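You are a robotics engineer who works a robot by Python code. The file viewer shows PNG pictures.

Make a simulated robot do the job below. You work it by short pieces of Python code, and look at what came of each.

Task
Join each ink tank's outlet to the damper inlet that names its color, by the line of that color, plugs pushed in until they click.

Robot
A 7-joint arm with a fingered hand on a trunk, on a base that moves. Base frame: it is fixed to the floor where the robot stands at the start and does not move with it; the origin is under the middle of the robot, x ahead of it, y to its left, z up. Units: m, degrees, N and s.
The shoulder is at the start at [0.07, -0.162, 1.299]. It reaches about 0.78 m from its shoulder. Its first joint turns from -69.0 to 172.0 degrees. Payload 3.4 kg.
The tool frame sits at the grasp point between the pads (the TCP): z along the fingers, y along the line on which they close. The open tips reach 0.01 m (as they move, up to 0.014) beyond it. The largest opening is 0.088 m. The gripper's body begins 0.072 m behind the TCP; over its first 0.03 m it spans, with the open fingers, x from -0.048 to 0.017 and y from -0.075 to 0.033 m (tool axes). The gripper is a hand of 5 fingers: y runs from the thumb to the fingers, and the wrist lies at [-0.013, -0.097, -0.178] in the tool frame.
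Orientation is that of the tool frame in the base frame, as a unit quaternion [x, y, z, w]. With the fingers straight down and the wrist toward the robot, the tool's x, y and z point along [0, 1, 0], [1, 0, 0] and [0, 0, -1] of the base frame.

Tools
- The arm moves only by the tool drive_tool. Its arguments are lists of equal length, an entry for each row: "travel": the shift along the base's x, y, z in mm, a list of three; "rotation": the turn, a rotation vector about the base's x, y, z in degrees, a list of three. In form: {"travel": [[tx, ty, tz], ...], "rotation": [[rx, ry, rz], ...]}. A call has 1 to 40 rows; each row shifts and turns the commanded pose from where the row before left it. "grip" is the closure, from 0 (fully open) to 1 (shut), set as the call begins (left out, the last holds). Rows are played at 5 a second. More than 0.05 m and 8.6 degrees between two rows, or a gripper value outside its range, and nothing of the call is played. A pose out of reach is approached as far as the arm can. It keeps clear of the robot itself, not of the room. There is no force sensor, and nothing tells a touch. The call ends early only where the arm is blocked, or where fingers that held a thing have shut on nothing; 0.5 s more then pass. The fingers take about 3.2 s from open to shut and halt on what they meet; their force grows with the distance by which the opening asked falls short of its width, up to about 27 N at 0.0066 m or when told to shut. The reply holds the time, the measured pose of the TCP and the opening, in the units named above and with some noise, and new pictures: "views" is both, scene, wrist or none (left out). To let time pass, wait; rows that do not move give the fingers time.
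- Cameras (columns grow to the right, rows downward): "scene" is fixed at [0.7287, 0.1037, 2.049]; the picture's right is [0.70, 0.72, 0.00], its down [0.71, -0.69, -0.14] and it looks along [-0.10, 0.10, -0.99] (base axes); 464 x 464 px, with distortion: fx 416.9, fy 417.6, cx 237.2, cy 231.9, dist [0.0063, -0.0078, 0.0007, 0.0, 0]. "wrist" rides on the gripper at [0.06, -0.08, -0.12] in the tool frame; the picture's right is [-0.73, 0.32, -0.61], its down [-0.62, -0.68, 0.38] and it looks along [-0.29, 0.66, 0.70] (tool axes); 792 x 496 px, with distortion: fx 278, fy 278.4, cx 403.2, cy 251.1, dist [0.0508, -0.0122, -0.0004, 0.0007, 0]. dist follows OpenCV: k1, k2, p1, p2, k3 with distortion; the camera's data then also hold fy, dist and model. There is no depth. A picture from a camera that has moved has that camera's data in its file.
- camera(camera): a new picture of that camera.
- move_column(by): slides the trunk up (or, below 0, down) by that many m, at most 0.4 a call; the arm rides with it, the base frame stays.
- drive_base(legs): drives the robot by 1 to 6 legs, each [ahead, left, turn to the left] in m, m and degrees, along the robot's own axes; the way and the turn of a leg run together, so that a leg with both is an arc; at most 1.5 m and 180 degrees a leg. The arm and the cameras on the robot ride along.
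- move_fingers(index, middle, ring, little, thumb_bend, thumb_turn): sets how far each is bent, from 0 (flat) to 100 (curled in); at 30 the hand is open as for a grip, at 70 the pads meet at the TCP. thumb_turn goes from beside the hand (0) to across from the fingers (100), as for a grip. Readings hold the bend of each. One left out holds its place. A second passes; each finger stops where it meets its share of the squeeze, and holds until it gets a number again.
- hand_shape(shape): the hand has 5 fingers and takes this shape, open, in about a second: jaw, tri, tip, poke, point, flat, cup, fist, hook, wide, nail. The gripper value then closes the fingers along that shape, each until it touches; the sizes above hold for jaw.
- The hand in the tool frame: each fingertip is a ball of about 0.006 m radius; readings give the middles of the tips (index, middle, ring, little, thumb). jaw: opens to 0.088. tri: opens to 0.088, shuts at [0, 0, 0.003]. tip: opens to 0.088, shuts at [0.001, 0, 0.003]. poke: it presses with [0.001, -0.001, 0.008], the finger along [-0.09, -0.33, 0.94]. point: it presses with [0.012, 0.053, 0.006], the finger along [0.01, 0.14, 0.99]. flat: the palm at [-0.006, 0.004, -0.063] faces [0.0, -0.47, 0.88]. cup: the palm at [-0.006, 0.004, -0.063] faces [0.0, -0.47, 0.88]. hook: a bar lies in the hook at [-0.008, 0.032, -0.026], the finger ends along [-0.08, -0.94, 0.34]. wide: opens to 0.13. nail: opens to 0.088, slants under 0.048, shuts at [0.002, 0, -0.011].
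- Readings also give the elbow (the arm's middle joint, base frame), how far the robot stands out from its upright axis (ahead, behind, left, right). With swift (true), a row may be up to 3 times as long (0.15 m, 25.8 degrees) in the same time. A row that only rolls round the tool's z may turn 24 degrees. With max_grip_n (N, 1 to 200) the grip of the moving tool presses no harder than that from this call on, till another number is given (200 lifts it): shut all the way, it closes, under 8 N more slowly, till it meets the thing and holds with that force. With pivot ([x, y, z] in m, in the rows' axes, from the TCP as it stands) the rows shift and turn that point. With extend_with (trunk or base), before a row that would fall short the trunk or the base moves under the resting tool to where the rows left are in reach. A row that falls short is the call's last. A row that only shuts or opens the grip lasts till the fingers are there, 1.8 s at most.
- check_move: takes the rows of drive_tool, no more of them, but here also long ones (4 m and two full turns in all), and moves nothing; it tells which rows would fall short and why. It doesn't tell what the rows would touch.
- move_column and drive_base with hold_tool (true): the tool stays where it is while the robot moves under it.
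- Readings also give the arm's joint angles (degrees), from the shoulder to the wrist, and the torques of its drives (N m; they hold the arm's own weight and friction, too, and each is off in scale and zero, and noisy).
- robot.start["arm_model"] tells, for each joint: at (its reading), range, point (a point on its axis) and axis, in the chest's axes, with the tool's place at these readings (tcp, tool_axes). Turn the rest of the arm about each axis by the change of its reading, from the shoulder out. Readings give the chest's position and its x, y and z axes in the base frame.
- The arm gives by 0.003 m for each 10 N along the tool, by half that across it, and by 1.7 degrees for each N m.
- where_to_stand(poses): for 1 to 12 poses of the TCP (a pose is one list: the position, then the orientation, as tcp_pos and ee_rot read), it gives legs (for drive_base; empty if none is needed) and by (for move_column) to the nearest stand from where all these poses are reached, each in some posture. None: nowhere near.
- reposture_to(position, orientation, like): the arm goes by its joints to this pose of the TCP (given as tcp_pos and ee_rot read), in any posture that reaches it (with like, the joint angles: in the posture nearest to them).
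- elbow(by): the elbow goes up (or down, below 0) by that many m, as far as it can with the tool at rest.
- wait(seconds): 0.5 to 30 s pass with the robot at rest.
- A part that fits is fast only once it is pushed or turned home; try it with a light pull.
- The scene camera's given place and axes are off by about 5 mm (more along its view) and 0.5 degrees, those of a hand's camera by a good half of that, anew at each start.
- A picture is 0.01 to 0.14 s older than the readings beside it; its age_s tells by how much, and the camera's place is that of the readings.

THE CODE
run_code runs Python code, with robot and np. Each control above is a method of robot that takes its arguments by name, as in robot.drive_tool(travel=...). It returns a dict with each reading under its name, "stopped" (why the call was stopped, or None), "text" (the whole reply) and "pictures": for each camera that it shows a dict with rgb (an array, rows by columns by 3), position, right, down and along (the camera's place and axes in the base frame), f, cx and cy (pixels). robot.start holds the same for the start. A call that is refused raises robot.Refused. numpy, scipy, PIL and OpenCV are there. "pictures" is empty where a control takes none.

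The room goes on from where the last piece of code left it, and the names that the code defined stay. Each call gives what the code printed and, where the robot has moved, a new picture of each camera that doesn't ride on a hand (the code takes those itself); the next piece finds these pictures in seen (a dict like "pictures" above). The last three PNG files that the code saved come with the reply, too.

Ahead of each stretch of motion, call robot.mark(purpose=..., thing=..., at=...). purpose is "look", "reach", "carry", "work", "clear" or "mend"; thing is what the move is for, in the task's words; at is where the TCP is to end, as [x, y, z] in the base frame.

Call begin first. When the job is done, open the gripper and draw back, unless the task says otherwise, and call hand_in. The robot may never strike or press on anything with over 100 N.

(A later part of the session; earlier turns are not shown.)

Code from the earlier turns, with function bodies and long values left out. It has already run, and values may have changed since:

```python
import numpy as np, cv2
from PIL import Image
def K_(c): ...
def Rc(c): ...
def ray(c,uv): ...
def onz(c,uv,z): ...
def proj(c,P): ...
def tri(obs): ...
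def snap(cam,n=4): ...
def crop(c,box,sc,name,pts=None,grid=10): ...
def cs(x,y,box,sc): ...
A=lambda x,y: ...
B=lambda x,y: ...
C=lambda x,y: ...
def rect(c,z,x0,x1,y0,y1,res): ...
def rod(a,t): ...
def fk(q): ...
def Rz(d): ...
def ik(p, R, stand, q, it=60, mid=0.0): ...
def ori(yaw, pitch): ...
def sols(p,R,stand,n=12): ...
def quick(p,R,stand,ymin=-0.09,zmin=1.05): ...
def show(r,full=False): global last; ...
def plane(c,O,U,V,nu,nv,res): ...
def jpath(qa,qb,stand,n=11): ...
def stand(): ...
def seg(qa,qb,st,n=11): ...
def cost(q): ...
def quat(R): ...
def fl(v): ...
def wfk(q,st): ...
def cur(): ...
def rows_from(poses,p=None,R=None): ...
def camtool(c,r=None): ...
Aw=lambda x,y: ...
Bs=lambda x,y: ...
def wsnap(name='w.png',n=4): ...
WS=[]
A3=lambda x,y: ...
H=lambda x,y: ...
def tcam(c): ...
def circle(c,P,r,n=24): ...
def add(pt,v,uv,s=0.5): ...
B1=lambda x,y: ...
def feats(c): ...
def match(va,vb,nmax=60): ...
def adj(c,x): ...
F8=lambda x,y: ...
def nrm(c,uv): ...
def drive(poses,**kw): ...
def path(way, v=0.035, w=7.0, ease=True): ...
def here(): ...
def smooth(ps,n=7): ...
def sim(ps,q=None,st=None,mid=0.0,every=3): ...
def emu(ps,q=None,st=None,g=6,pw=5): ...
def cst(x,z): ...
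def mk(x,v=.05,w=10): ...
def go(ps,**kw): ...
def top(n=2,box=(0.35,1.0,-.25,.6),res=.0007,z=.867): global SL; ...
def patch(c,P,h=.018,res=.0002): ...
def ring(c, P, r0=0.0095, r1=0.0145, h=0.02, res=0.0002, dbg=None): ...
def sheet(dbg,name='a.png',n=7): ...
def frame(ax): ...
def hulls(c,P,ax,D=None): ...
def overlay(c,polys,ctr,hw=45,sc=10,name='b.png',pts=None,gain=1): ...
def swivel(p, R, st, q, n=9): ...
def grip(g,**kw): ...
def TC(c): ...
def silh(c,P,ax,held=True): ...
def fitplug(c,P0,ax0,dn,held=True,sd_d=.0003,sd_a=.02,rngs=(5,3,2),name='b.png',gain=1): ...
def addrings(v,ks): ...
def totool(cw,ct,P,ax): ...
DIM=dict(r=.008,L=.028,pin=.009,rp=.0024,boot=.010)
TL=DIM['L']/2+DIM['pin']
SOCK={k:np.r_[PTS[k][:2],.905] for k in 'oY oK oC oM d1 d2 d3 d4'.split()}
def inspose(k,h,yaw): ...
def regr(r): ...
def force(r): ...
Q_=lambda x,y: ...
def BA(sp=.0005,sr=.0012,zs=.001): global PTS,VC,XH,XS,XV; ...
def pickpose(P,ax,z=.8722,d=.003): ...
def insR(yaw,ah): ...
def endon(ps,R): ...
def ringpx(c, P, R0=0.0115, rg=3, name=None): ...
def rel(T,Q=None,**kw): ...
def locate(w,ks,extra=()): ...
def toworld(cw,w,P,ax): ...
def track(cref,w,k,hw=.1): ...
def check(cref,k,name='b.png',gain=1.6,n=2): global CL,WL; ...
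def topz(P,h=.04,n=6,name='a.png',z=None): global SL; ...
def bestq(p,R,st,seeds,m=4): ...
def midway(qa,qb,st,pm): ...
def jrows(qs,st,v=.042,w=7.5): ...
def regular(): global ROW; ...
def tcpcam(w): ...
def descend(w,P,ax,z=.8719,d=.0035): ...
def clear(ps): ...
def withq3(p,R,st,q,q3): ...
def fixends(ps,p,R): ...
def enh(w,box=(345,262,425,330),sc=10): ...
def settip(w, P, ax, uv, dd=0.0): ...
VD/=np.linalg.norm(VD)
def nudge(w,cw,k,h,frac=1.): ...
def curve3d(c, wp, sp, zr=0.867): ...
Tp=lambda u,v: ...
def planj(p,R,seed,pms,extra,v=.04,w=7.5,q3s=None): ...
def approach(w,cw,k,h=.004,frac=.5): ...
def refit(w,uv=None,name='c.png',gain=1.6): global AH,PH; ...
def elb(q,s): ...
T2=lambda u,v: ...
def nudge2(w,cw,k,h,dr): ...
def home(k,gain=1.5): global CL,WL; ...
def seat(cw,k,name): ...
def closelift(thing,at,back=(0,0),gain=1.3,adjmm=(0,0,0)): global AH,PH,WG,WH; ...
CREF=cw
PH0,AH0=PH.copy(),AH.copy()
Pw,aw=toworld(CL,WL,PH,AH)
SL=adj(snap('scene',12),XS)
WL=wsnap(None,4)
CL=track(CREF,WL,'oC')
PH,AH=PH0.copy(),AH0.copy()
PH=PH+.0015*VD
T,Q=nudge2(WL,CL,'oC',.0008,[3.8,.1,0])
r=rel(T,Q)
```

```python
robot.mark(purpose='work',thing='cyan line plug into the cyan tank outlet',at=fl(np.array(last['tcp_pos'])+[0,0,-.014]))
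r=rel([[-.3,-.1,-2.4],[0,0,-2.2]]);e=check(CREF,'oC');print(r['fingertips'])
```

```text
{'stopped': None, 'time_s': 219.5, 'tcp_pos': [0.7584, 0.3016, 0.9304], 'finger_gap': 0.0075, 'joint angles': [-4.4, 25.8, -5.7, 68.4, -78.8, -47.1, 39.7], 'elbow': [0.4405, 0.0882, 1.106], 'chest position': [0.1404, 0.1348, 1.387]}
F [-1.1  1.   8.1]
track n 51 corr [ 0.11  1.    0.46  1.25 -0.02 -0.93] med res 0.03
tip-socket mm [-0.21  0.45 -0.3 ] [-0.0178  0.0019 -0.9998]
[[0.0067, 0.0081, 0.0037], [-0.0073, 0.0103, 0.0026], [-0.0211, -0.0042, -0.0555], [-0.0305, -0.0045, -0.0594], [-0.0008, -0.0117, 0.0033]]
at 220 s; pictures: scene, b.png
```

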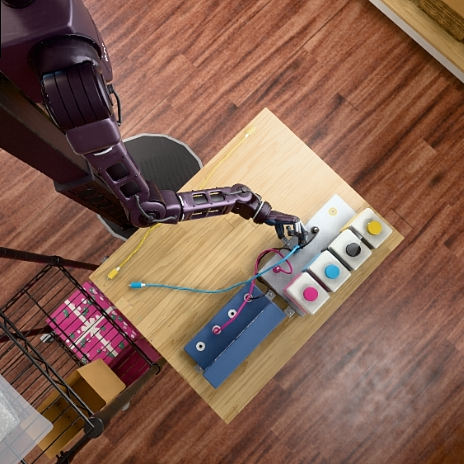

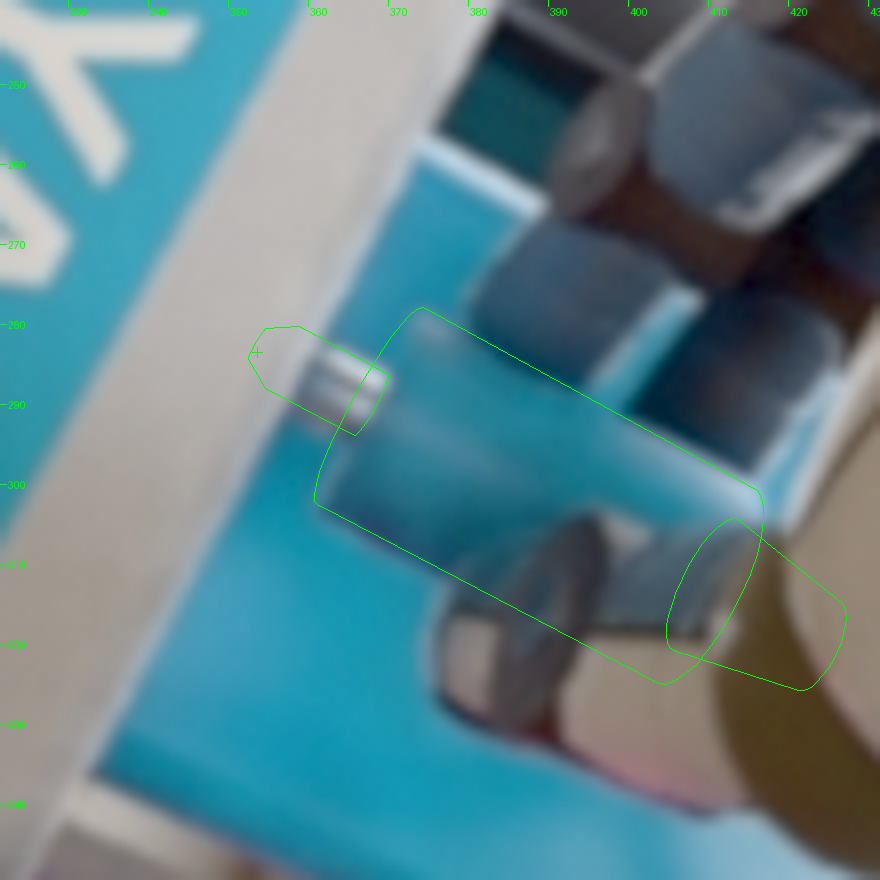

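```python
r=rel([[-.9,-.3,.7],[-.8,-.2,0]]);e=check(CREF,'oC');print(r['fingertips'])
```

```text
{'stopped': None, 'time_s': 220.4, 'tcp_pos': [0.7573, 0.3004, 0.9291], 'finger_gap': 0.0075, 'joint angles': [-4.7, 25.8, -5.6, 68.9, -78.6, -47.2, 39.4], 'elbow': [0.4395, 0.0827, 1.1085], 'chest position': [0.1407, 0.1348, 1.3869]}
F [0.7 1.2 6.5]
track n 51 corr [-0.02  0.36 -0.34  1.22  0.21 -0.88] med res 0.03
tip-socket mm [-1.   -0.16 -0.08] [-0.0191  0.002  -0.9998]
[[0.0067, 0.0081, 0.0037], [-0.0073, 0.0103, 0.0026], [-0.0211, -0.0042, -0.0555], [-0.0305, -0.0045, -0.0594], [0.0002, -0.0123, 0.003]]
at 220 s; pictures: scene, b.png
```

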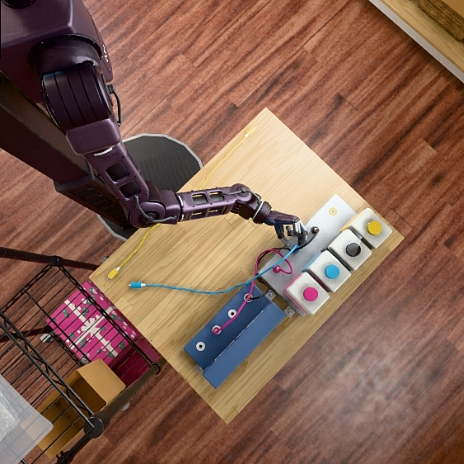

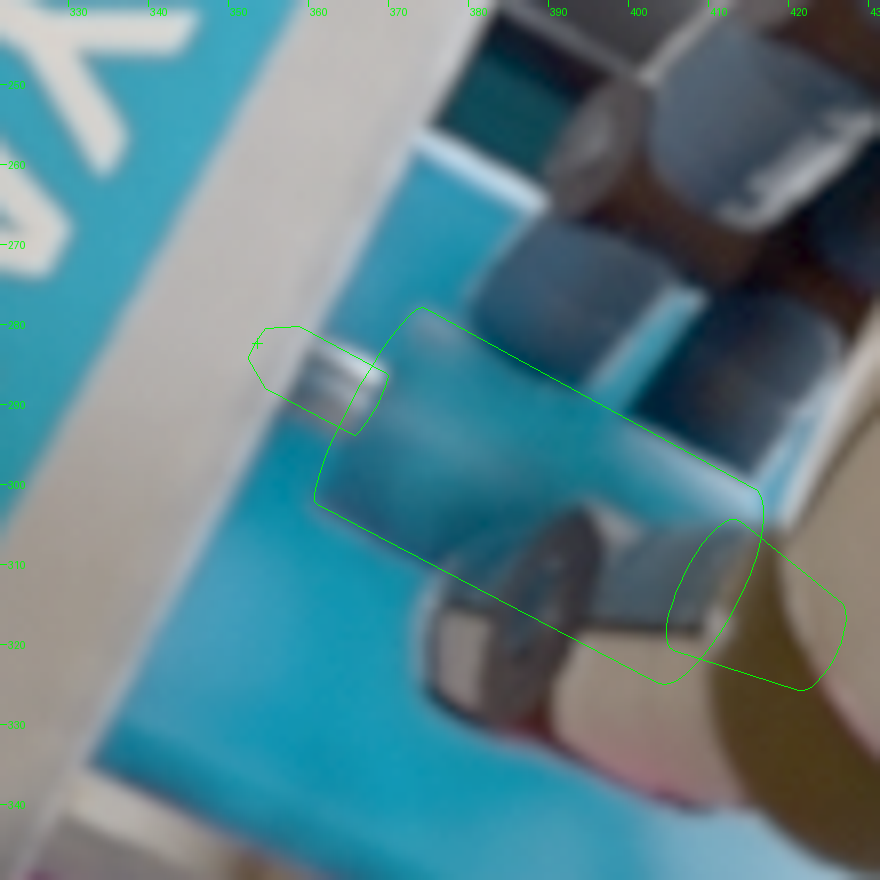

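```python
Pw,aw=toworld(CL,WL,PH,AH);tcp,_=toworld(CL,WL,np.zeros(3),AH);pv=Pw+TL*aw-tcp
r=rel([[.4,.1,0],[.4,.1,0],[0,0,0],[0,0,0]],[[0,0,3],[0,0,4.5],[0,0,4.5],[0,0,3]],pivot=fl(pv));e=check(CREF,'oC',n=4);print(r['fingertips'])
```

```text
{'stopped': None, 'time_s': 221.7, 'tcp_pos': [0.7554, 0.2984, 0.9301], 'finger_gap': 0.0074, 'joint angles': [-11.1, 34.2, -10.3, 71.4, -86.4, -39.5, 54.2], 'elbow': [0.4585, 0.0453, 1.1283], 'chest position': [0.1424, 0.1342, 1.3877]}
F [-2.3  0.1  5.6]
track n 56 corr [-0.23 -0.26  0.01  1.71 -0.46 -2.11] med res 0.06
tip-socket mm [-2.22 -0.87 -0.64] [-0.0243 -0.0012 -0.9997]
[[0.0064, 0.0091, 0.0027], [-0.0071, 0.0099, 0.003], [-0.0211, -0.0042, -0.0555], [-0.0305, -0.0045, -0.0594], [-0.0015, -0.0127, 0.0022]]
at 222 s; pictures: scene, b.png
```

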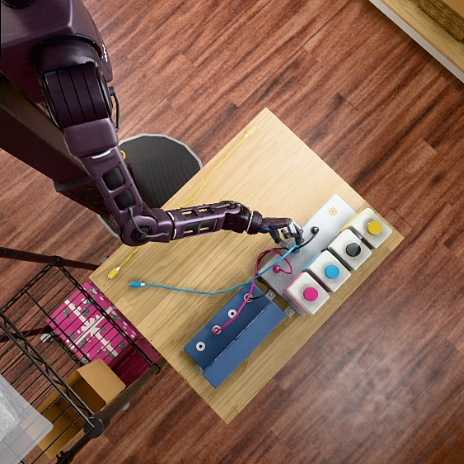

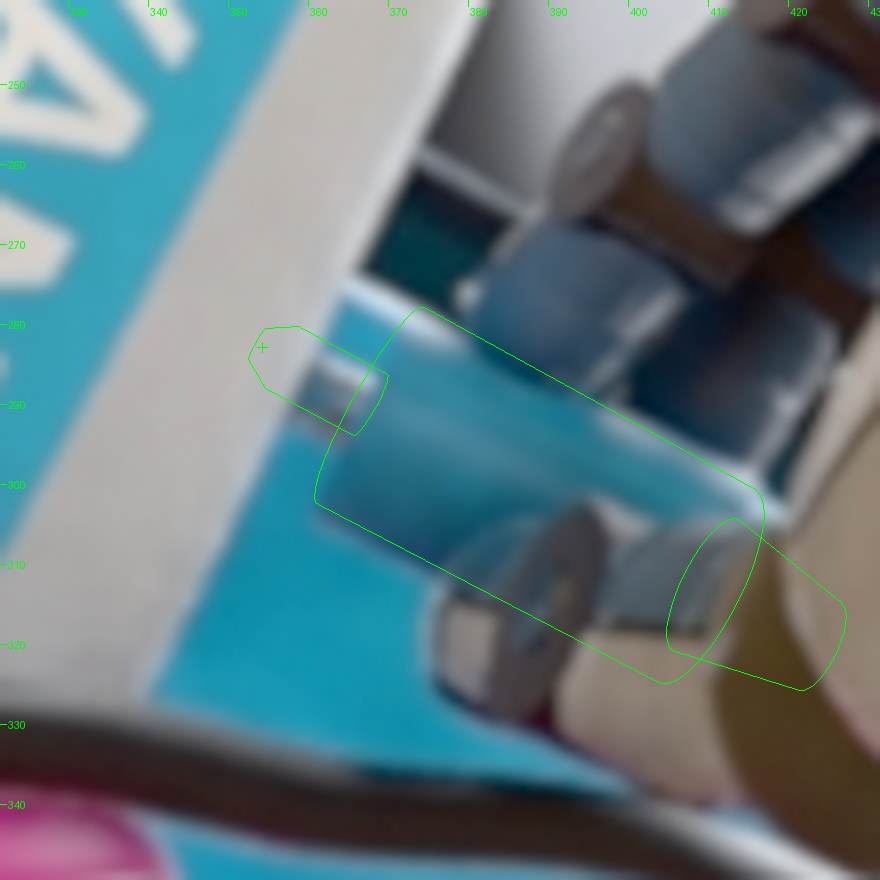

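```python
Pw,aw=toworld(CL,WL,PH,AH);print(Pw,Pw-.014*aw)
SL=adj(snap('scene',12),XS);rect(SL,.94,.735,.79,.27,.335,.00007).save('a.png')
sel=[c for c in WS if c['r']['time_s']>215.5];print([c['r']['time_s'] for c in sel])
ims=[]
for c in sel:
    cc=track(CREF,c,'oC');ims.append(np.array(seat(cc,'oC',None))[100:650])
Image.fromarray(np.clip(np.vstack([np.hstack(ims[:4]),np.hstack(ims[3:7])])*1.3,0,255).astype(np.uint8)).save('b.png')
```

```text
[0.7598 0.2973 0.9278] [0.7601 0.2973 0.9418]
[215.9, 216.9, 217.8, 218.6, 219.5, 220.4, 221.7]
track n 50 corr [ 0.58 -0.11  0.4   1.06  0.23 -0.38] med res 0.03
track n 52 corr [ 0.49 -0.24  0.49  1.54 -0.07 -2.  ] med res 0.04
track n 52 corr [ 0.12 -0.76  0.66  0.38 -0.07 -1.09] med res 0.03
track n 52 corr [ 1.13 -0.   -0.67  0.5  -0.4  -0.65] med res 0.03
track n 51 corr [ 0.11  1.    0.46  1.25 -0.02 -0.93] med res 0.03
track n 51 corr [-0.02  0.36 -0.34  1.22  0.21 -0.88] med res 0.03
track n 56 corr [-0.23 -0.26  0.01  1.71 -0.46 -2.11] med res 0.06
at 222 s; pictures: a.png, b.png
```

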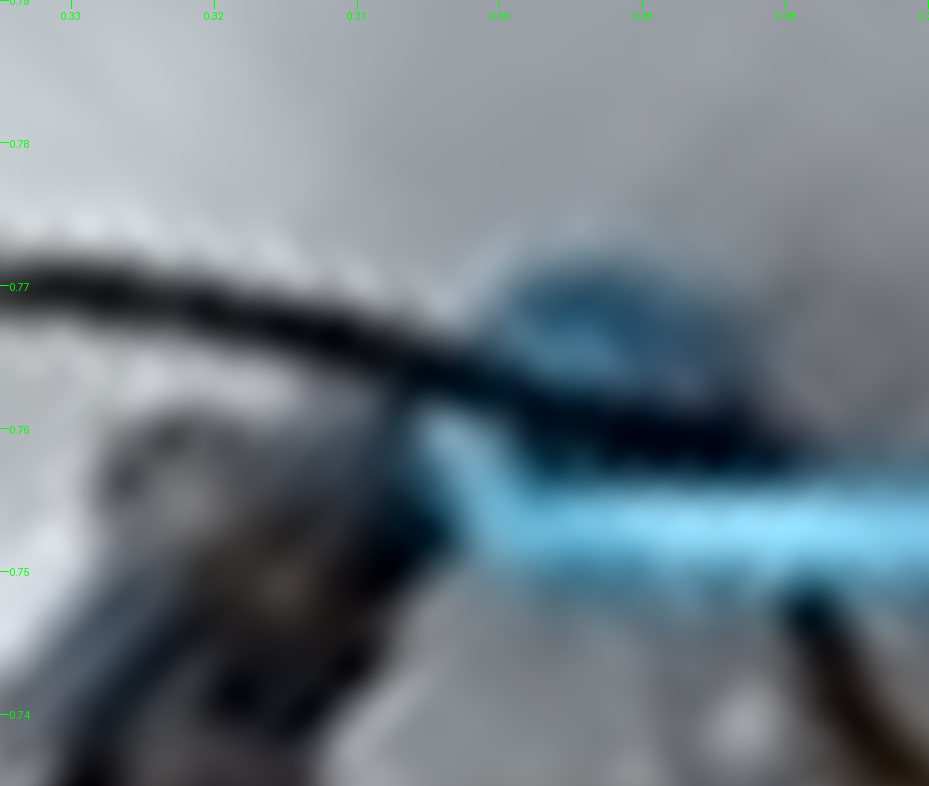

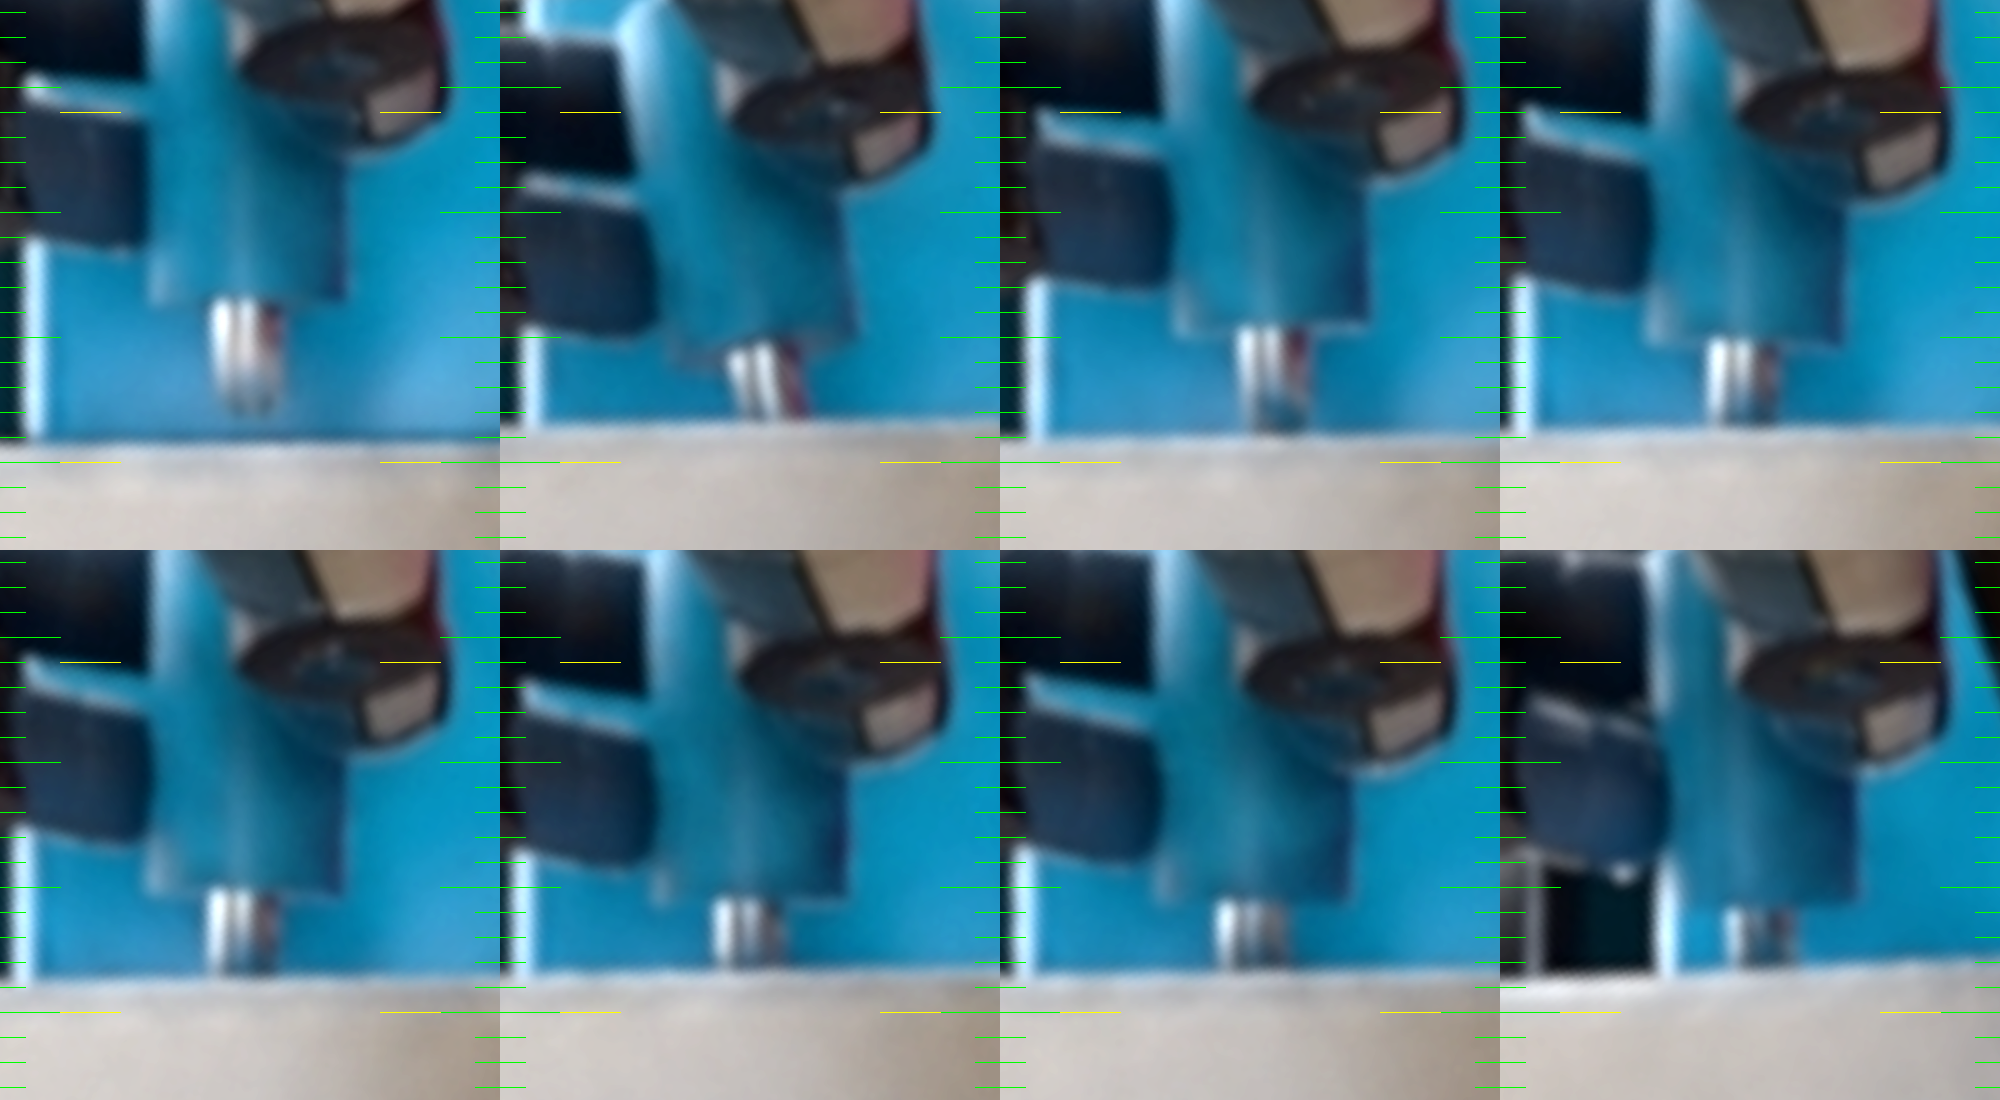

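```python
def tiltdepth(t,d=0):
    global PH,AH
    cp=TC(WL)['position'];a=PH+TL*AH;b=PH-.014*AH
    a=a+(d+t*TL)*(a-cp)/np.linalg.norm(a-cp);b=b+(d-t*.014)*(b-cp)/np.linalg.norm(b-cp)
    AH=(a-b)/np.linalg.norm(a-b);PH=a-TL*AH
AH=AH+[0,0,.04];AH/=np.linalg.norm(AH);PH=PH+[.0006,0,.0003];tiltdepth(.14)
Pw,aw=toworld(CL,WL,PH,AH);print(PH,AH,(Pw+TL*aw-SOCK['oC'])*1000,aw,Pw-.025*aw)
robot.mark(purpose='mend',thing='cyan line plug, upright over the outlet',at=fl(np.array(last['tcp_pos'])+[.002,0,.003]))
dr=np.degrees(np.cross(aw,[0,0,-1.]))*.9
T,Q=nudge2(WL,CL,'oC',.0015,dr)
r=rel([[0,0,3.4],[T[0][0]*.5,T[0][1]*.5,(T[0][2]+T[1][2])-1.6],[T[0][0]*.5,T[0][1]*.5,0]],[dr*0,dr*.5,dr*.5]);e=check(CREF,'oC',n=4)
Pw,aw=toworld(CL,WL,PH,AH);print(Pw,Pw-.025*aw,r['fingertips'])
SL=adj(snap('scene',12),XS);rect(SL,.94,.735,.79,.27,.335,.00007).save('a.png');seat(CL,'oC','c.png')
```

```text
[ 0.0018 -0.0012  0.0056] [ 0.9458 -0.0001  0.3248] [ 1.8073  0.3105 -1.0012] [ 0.1425  0.049  -0.9886] [0.7564 0.2961 0.9519]
move [1.5356 0.8383 3.2953] [-2.5255  7.3488  0.    ] [ 0.0148  0.0051 -0.9999] cam at home 0.897789933506242
{'stopped': None, 'time_s': 223.0, 'tcp_pos': [0.7582, 0.3005, 0.9328], 'finger_gap': 0.0062, 'joint angles': [-13.5, 35.8, -6.1, 79.1, -66.8, -33.0, 36.7], 'elbow': [0.4661, 0.0323, 1.1377], 'chest position': [0.1424, 0.1347, 1.3861]}
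F [-0.5 -0.6  0.2]
track n 49 corr [ 0.48  0.69  0.6   1.53 -0.68 -1.15] med res 0.04
tip-socket mm [0.95 0.6  1.04] [ 0.0106  0.0008 -0.9999]
[0.7622 0.2987 0.9295] [0.7619 0.2987 0.9545] [[0.0081, 0.0093, 0.0037], [-0.0081, 0.0101, 0.0046], [-0.0226, -0.0034, -0.0551], [-0.0311, -0.0037, -0.0595], [0.0, -0.012, 0.003]]
at 223 s; pictures: scene, b.png, a.png, c.png
```

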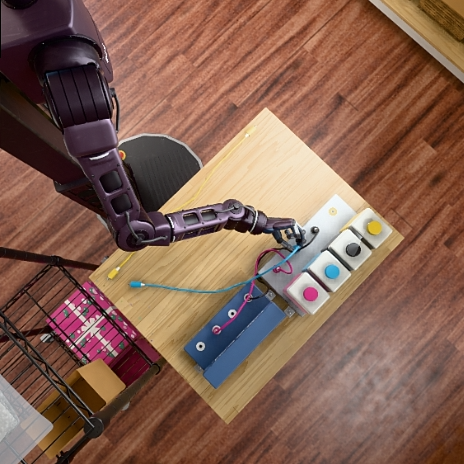

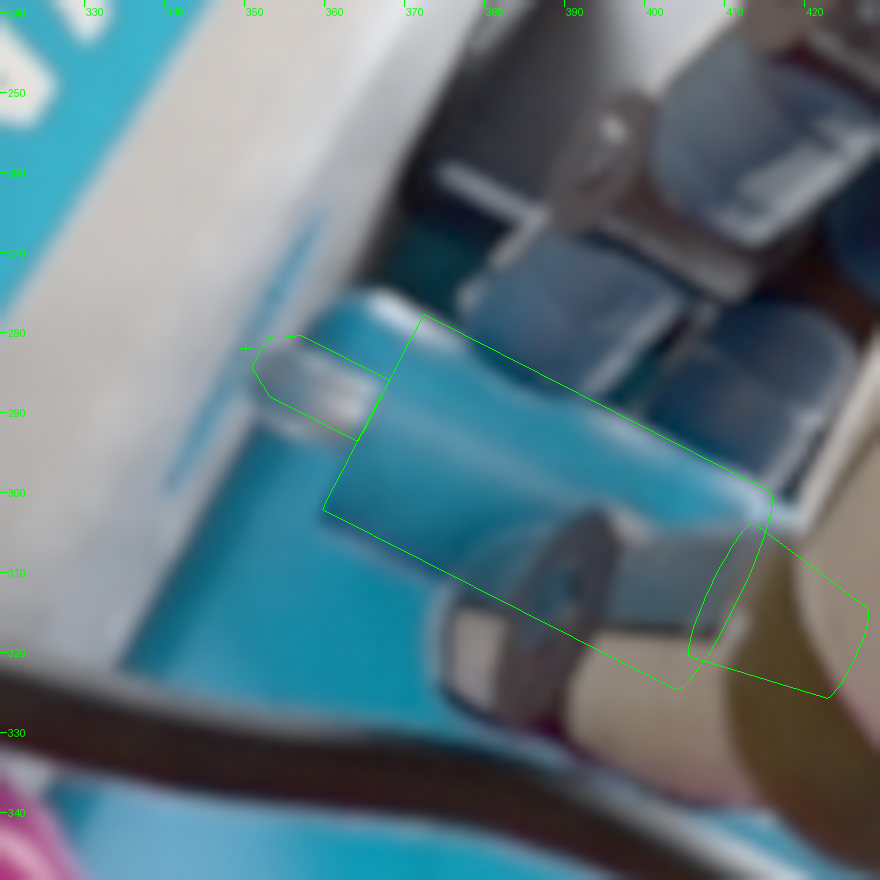

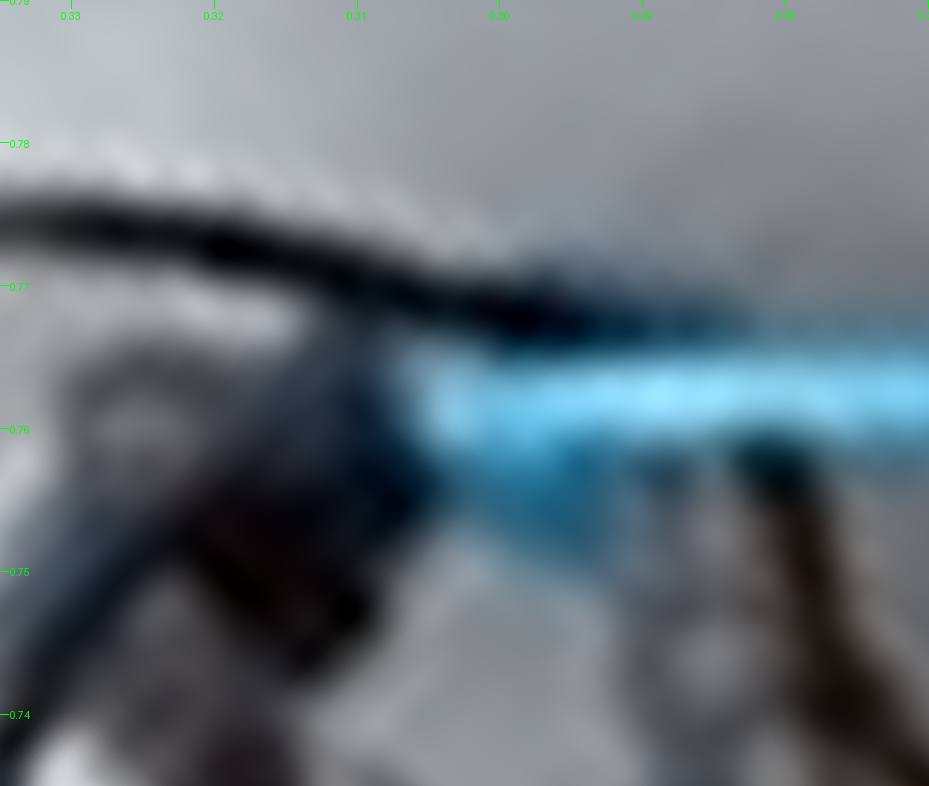

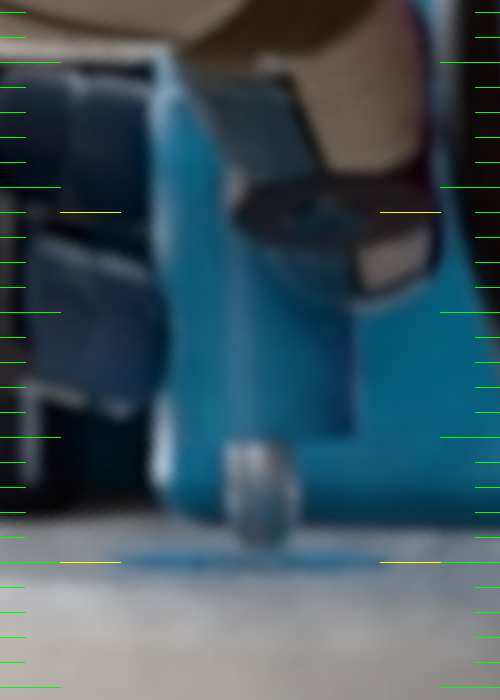

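```python
robot.mark(purpose='work',thing='cyan line plug into the cyan tank outlet',at=fl(np.array(last['tcp_pos'])+[0,0,-.014]))
r=rel([[-1.7,.2,0],[0,0,-2.6],[0,0,-2.4]],[[0,.7,0],[0,0,0],[0,0,0]]);e=check(CREF,'oC',n=4);seat(CL,'oC','c.png');print(r['fingertips'])
```

```text
{'stopped': None, 'time_s': 224.2, 'tcp_pos': [0.7556, 0.2995, 0.9301], 'finger_gap': 0.0064, 'joint angles': [-13.3, 35.6, -6.2, 78.6, -66.8, -32.5, 37.0], 'elbow': [0.465, 0.0311, 1.1339], 'chest position': [0.142, 0.1356, 1.3878]}
F [-1.4  0.7  5.1]
track n 50 corr [ 1.1   0.16 -0.43  1.55 -0.92 -1.54] med res 0.04
tip-socket mm [-1.59  1.17 -1.6 ] [ 0.0003  0.0026 -1.    ]
[[0.0065, 0.0071, 0.0031], [-0.0088, 0.0102, 0.003], [-0.0226, -0.0034, -0.0551], [-0.0311, -0.0037, -0.0595], [-0.0021, -0.0121, 0.003]]
at 224 s; pictures: scene, b.png, c.png
```

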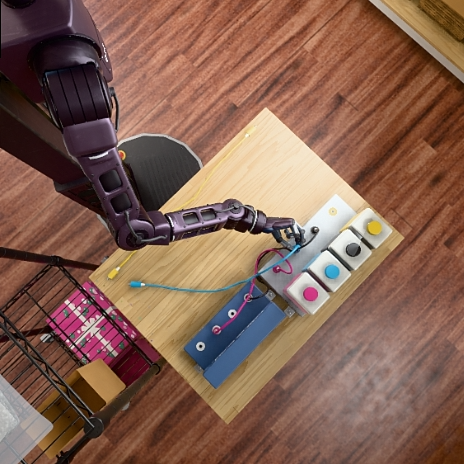

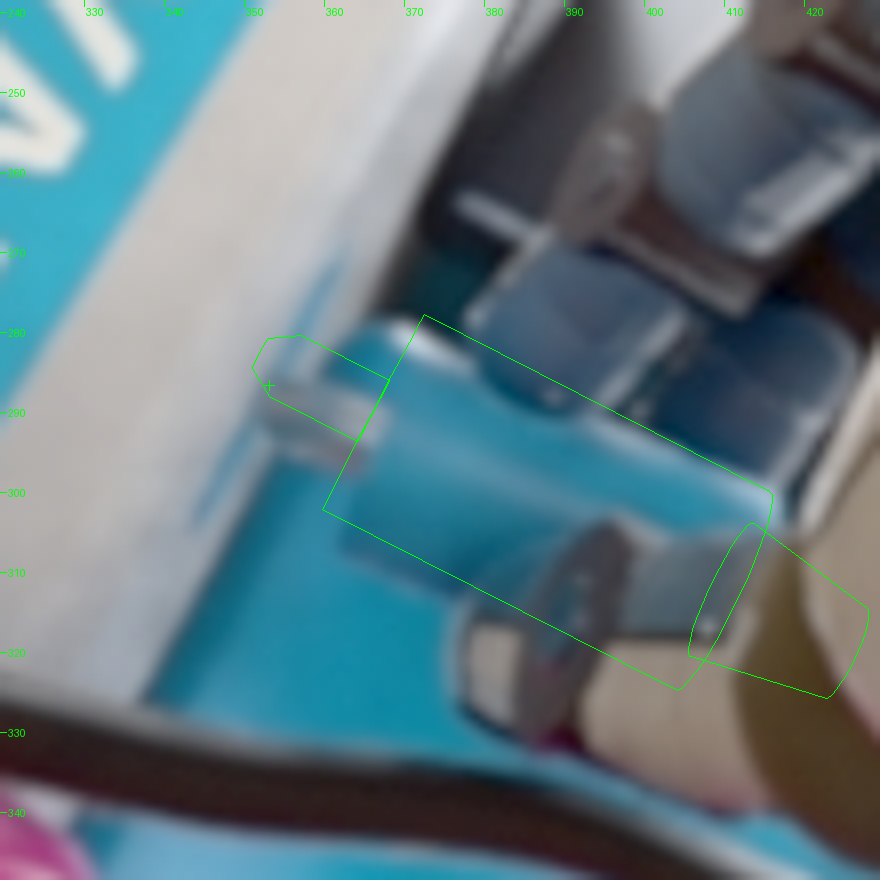

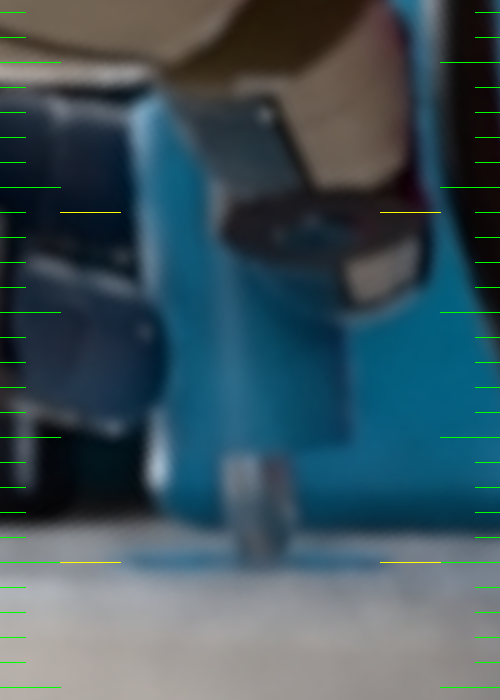

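```python
Pw,aw=toworld(CL,WL,PH,AH);print(Pw,Pw-.025*aw)
for f in last['fingertips'][:2]+last['fingertips'][4:]: print(toworld(CL,WL,np.array(f),AH)[0])
SL=adj(snap('scene',12),XS);rect(SL,.94,.735,.79,.27,.335,.00007).save('a.png')
print(DIM,TL,SOCK['oC'],SOCK['oM'],SOCK['oK'])
c0=adj(robot.start['pictures']['scene'],XS);rect(c0,.9055,.735,.79,.27,.335,.00007).save('b.png')
```

```text
[0.7599 0.2992 0.9268] [0.7598 0.2992 0.9518]
[0.7571 0.308  0.9232]
[0.7623 0.3104 0.9377]
[0.7573 0.2886 0.9313]
{'r': 0.0077, 'L': 0.028, 'pin': 0.009, 'rp': 0.0024, 'boot': 0.01} 0.023 [0.7615 0.2981 0.9054] [0.7629 0.2232 0.9054] [0.76   0.3731 0.9054]
at 224 s; pictures: a.png, b.png
```

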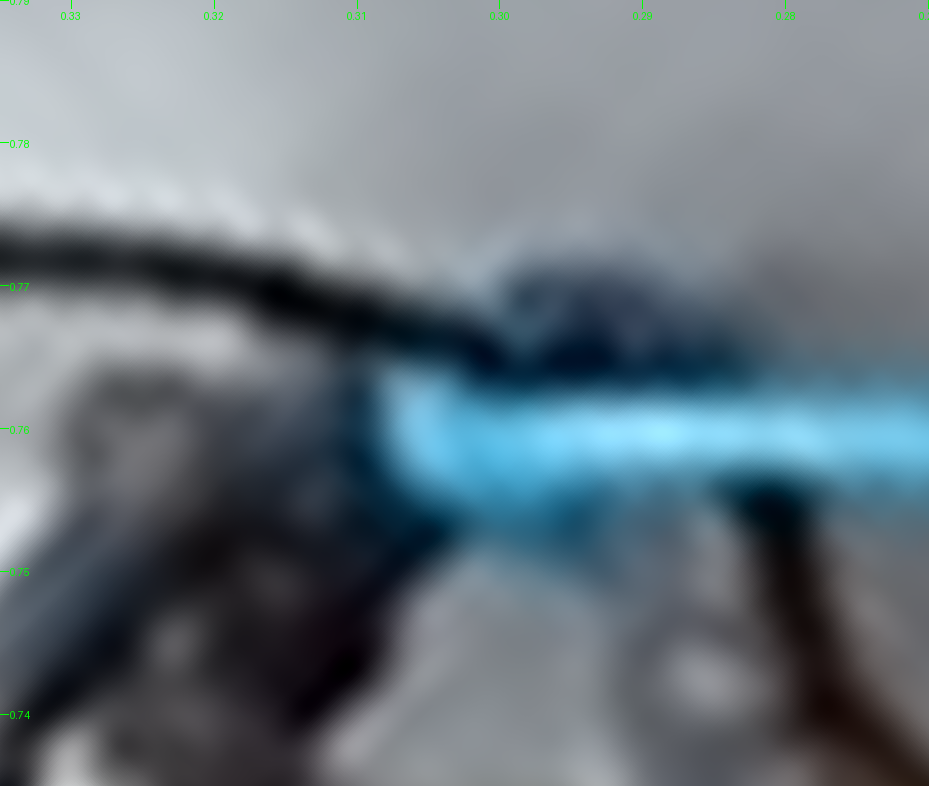

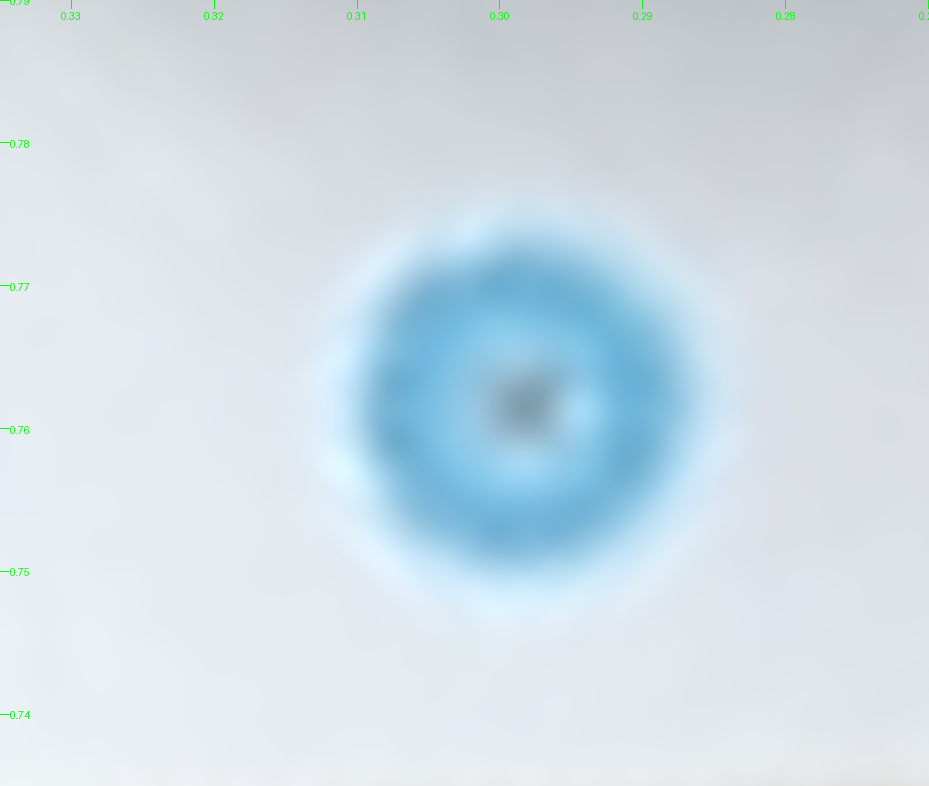

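```python
robot.mark(purpose='mend',thing='cyan line plug, lifted clear and centred over the outlet',at=fl(np.array(last['tcp_pos'])+[-.001,0,.003]))
r=rel([[0,0,4.6],[0,0,0],[-.8,0,0]],[[0,0,0],[0,0,0],[0,1.5,0]]);e=check(CREF,'oC',n=8);seat(CL,'oC','c.png');print(r['fingertips'],CL['position'])
def tips():
    for f in last['fingertips'][:2]+last['fingertips'][4:]: print(toworld(CL,WL,np.array(f),AH)[0])
tips();SL=adj(snap('scene',12),XS);rect(SL,.94,.735,.79,.27,.335,.00007).save('a.png')
```

```text
{'stopped': 'stopped in row 3: the held thing left the tool; the commanded pose is now the measured one', 'time_s': 225.2, 'tcp_pos': [0.7545, 0.3001, 0.9316], 'finger_gap': 0.0001, 'joint angles': [-14.0, 36.5, -6.0, 80.6, -61.8, -32.4, 33.8], 'elbow': [0.4684, 0.0277, 1.1379], 'chest position': [0.1435, 0.1342, 1.3877]}
F [-1.4 -0.6  0.9]
track n 51 corr [-0.28 -0.22  0.12  0.92 -1.64 -3.28] med res 0.05
tip-socket mm [-2.3   0.91 -0.01] [-0.0273  0.0015 -0.9996]
[[0.0083, 0.002, 0.0033], [-0.0074, 0.0027, 0.0035], [-0.0205, -0.0063, -0.0477], [-0.0304, -0.0068, -0.0514], [0.0003, -0.0042, 0.0029]] [0.611  0.2359 0.9193]
[0.7558 0.3027 0.9231]
[0.7616 0.3027 0.9377]
[0.7574 0.2963 0.9307]
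at 233 s; pictures: scene, b.png, c.png, a.png
```

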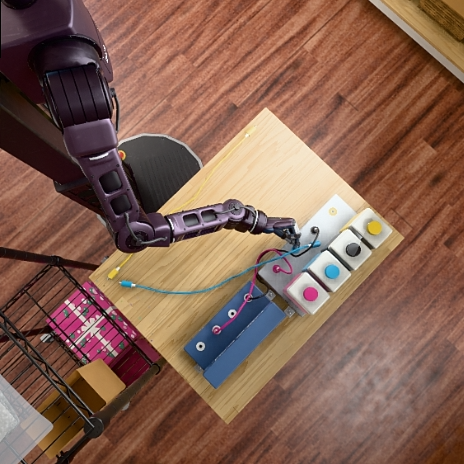

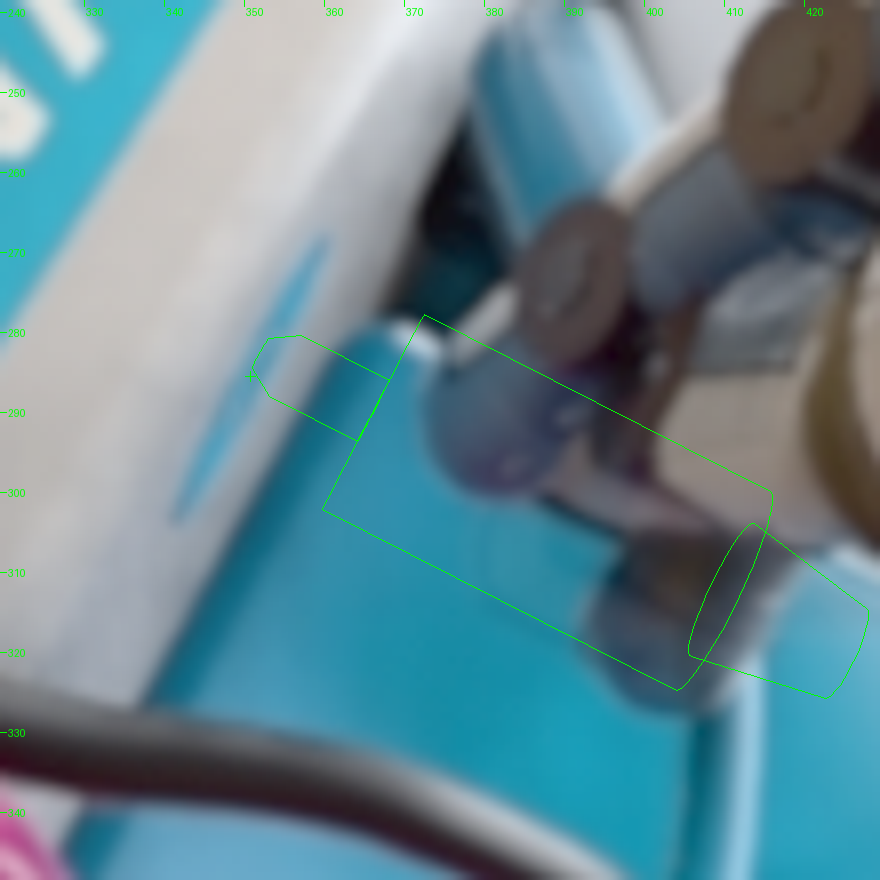

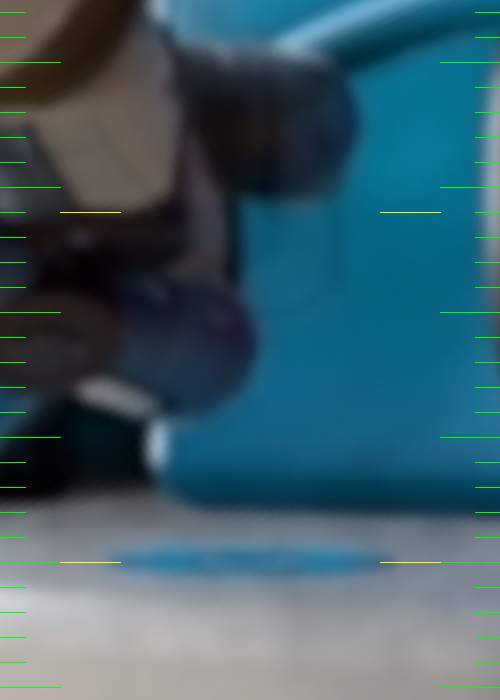

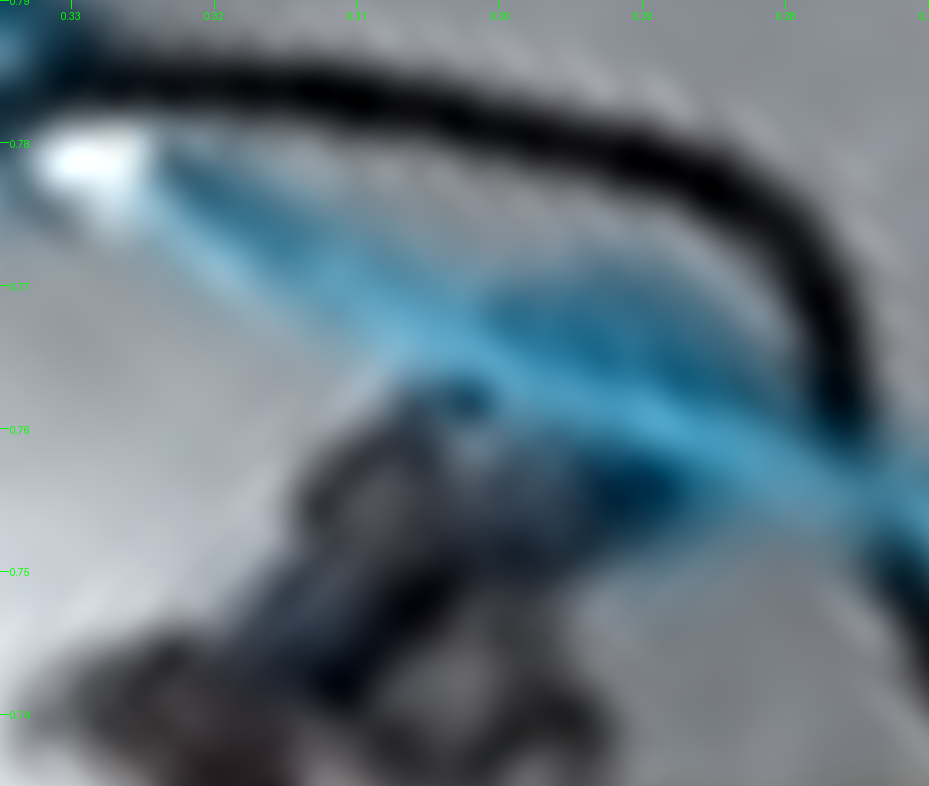

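```python
w=wsnap();top(4);rect(SL,.92,.68,.86,.18,.44,.00025).save('b.png');print(last['fingertips'],last['finger_gap'])
```

```text
[[0.0083, 0.002, 0.0033], [-0.0074, 0.0027, 0.0035], [-0.0205, -0.0063, -0.0477], [-0.0304, -0.0068, -0.0514], [0.0003, -0.0042, 0.0029]] 0.0001
at 238 s; pictures: w.png, a.png, b.png
```

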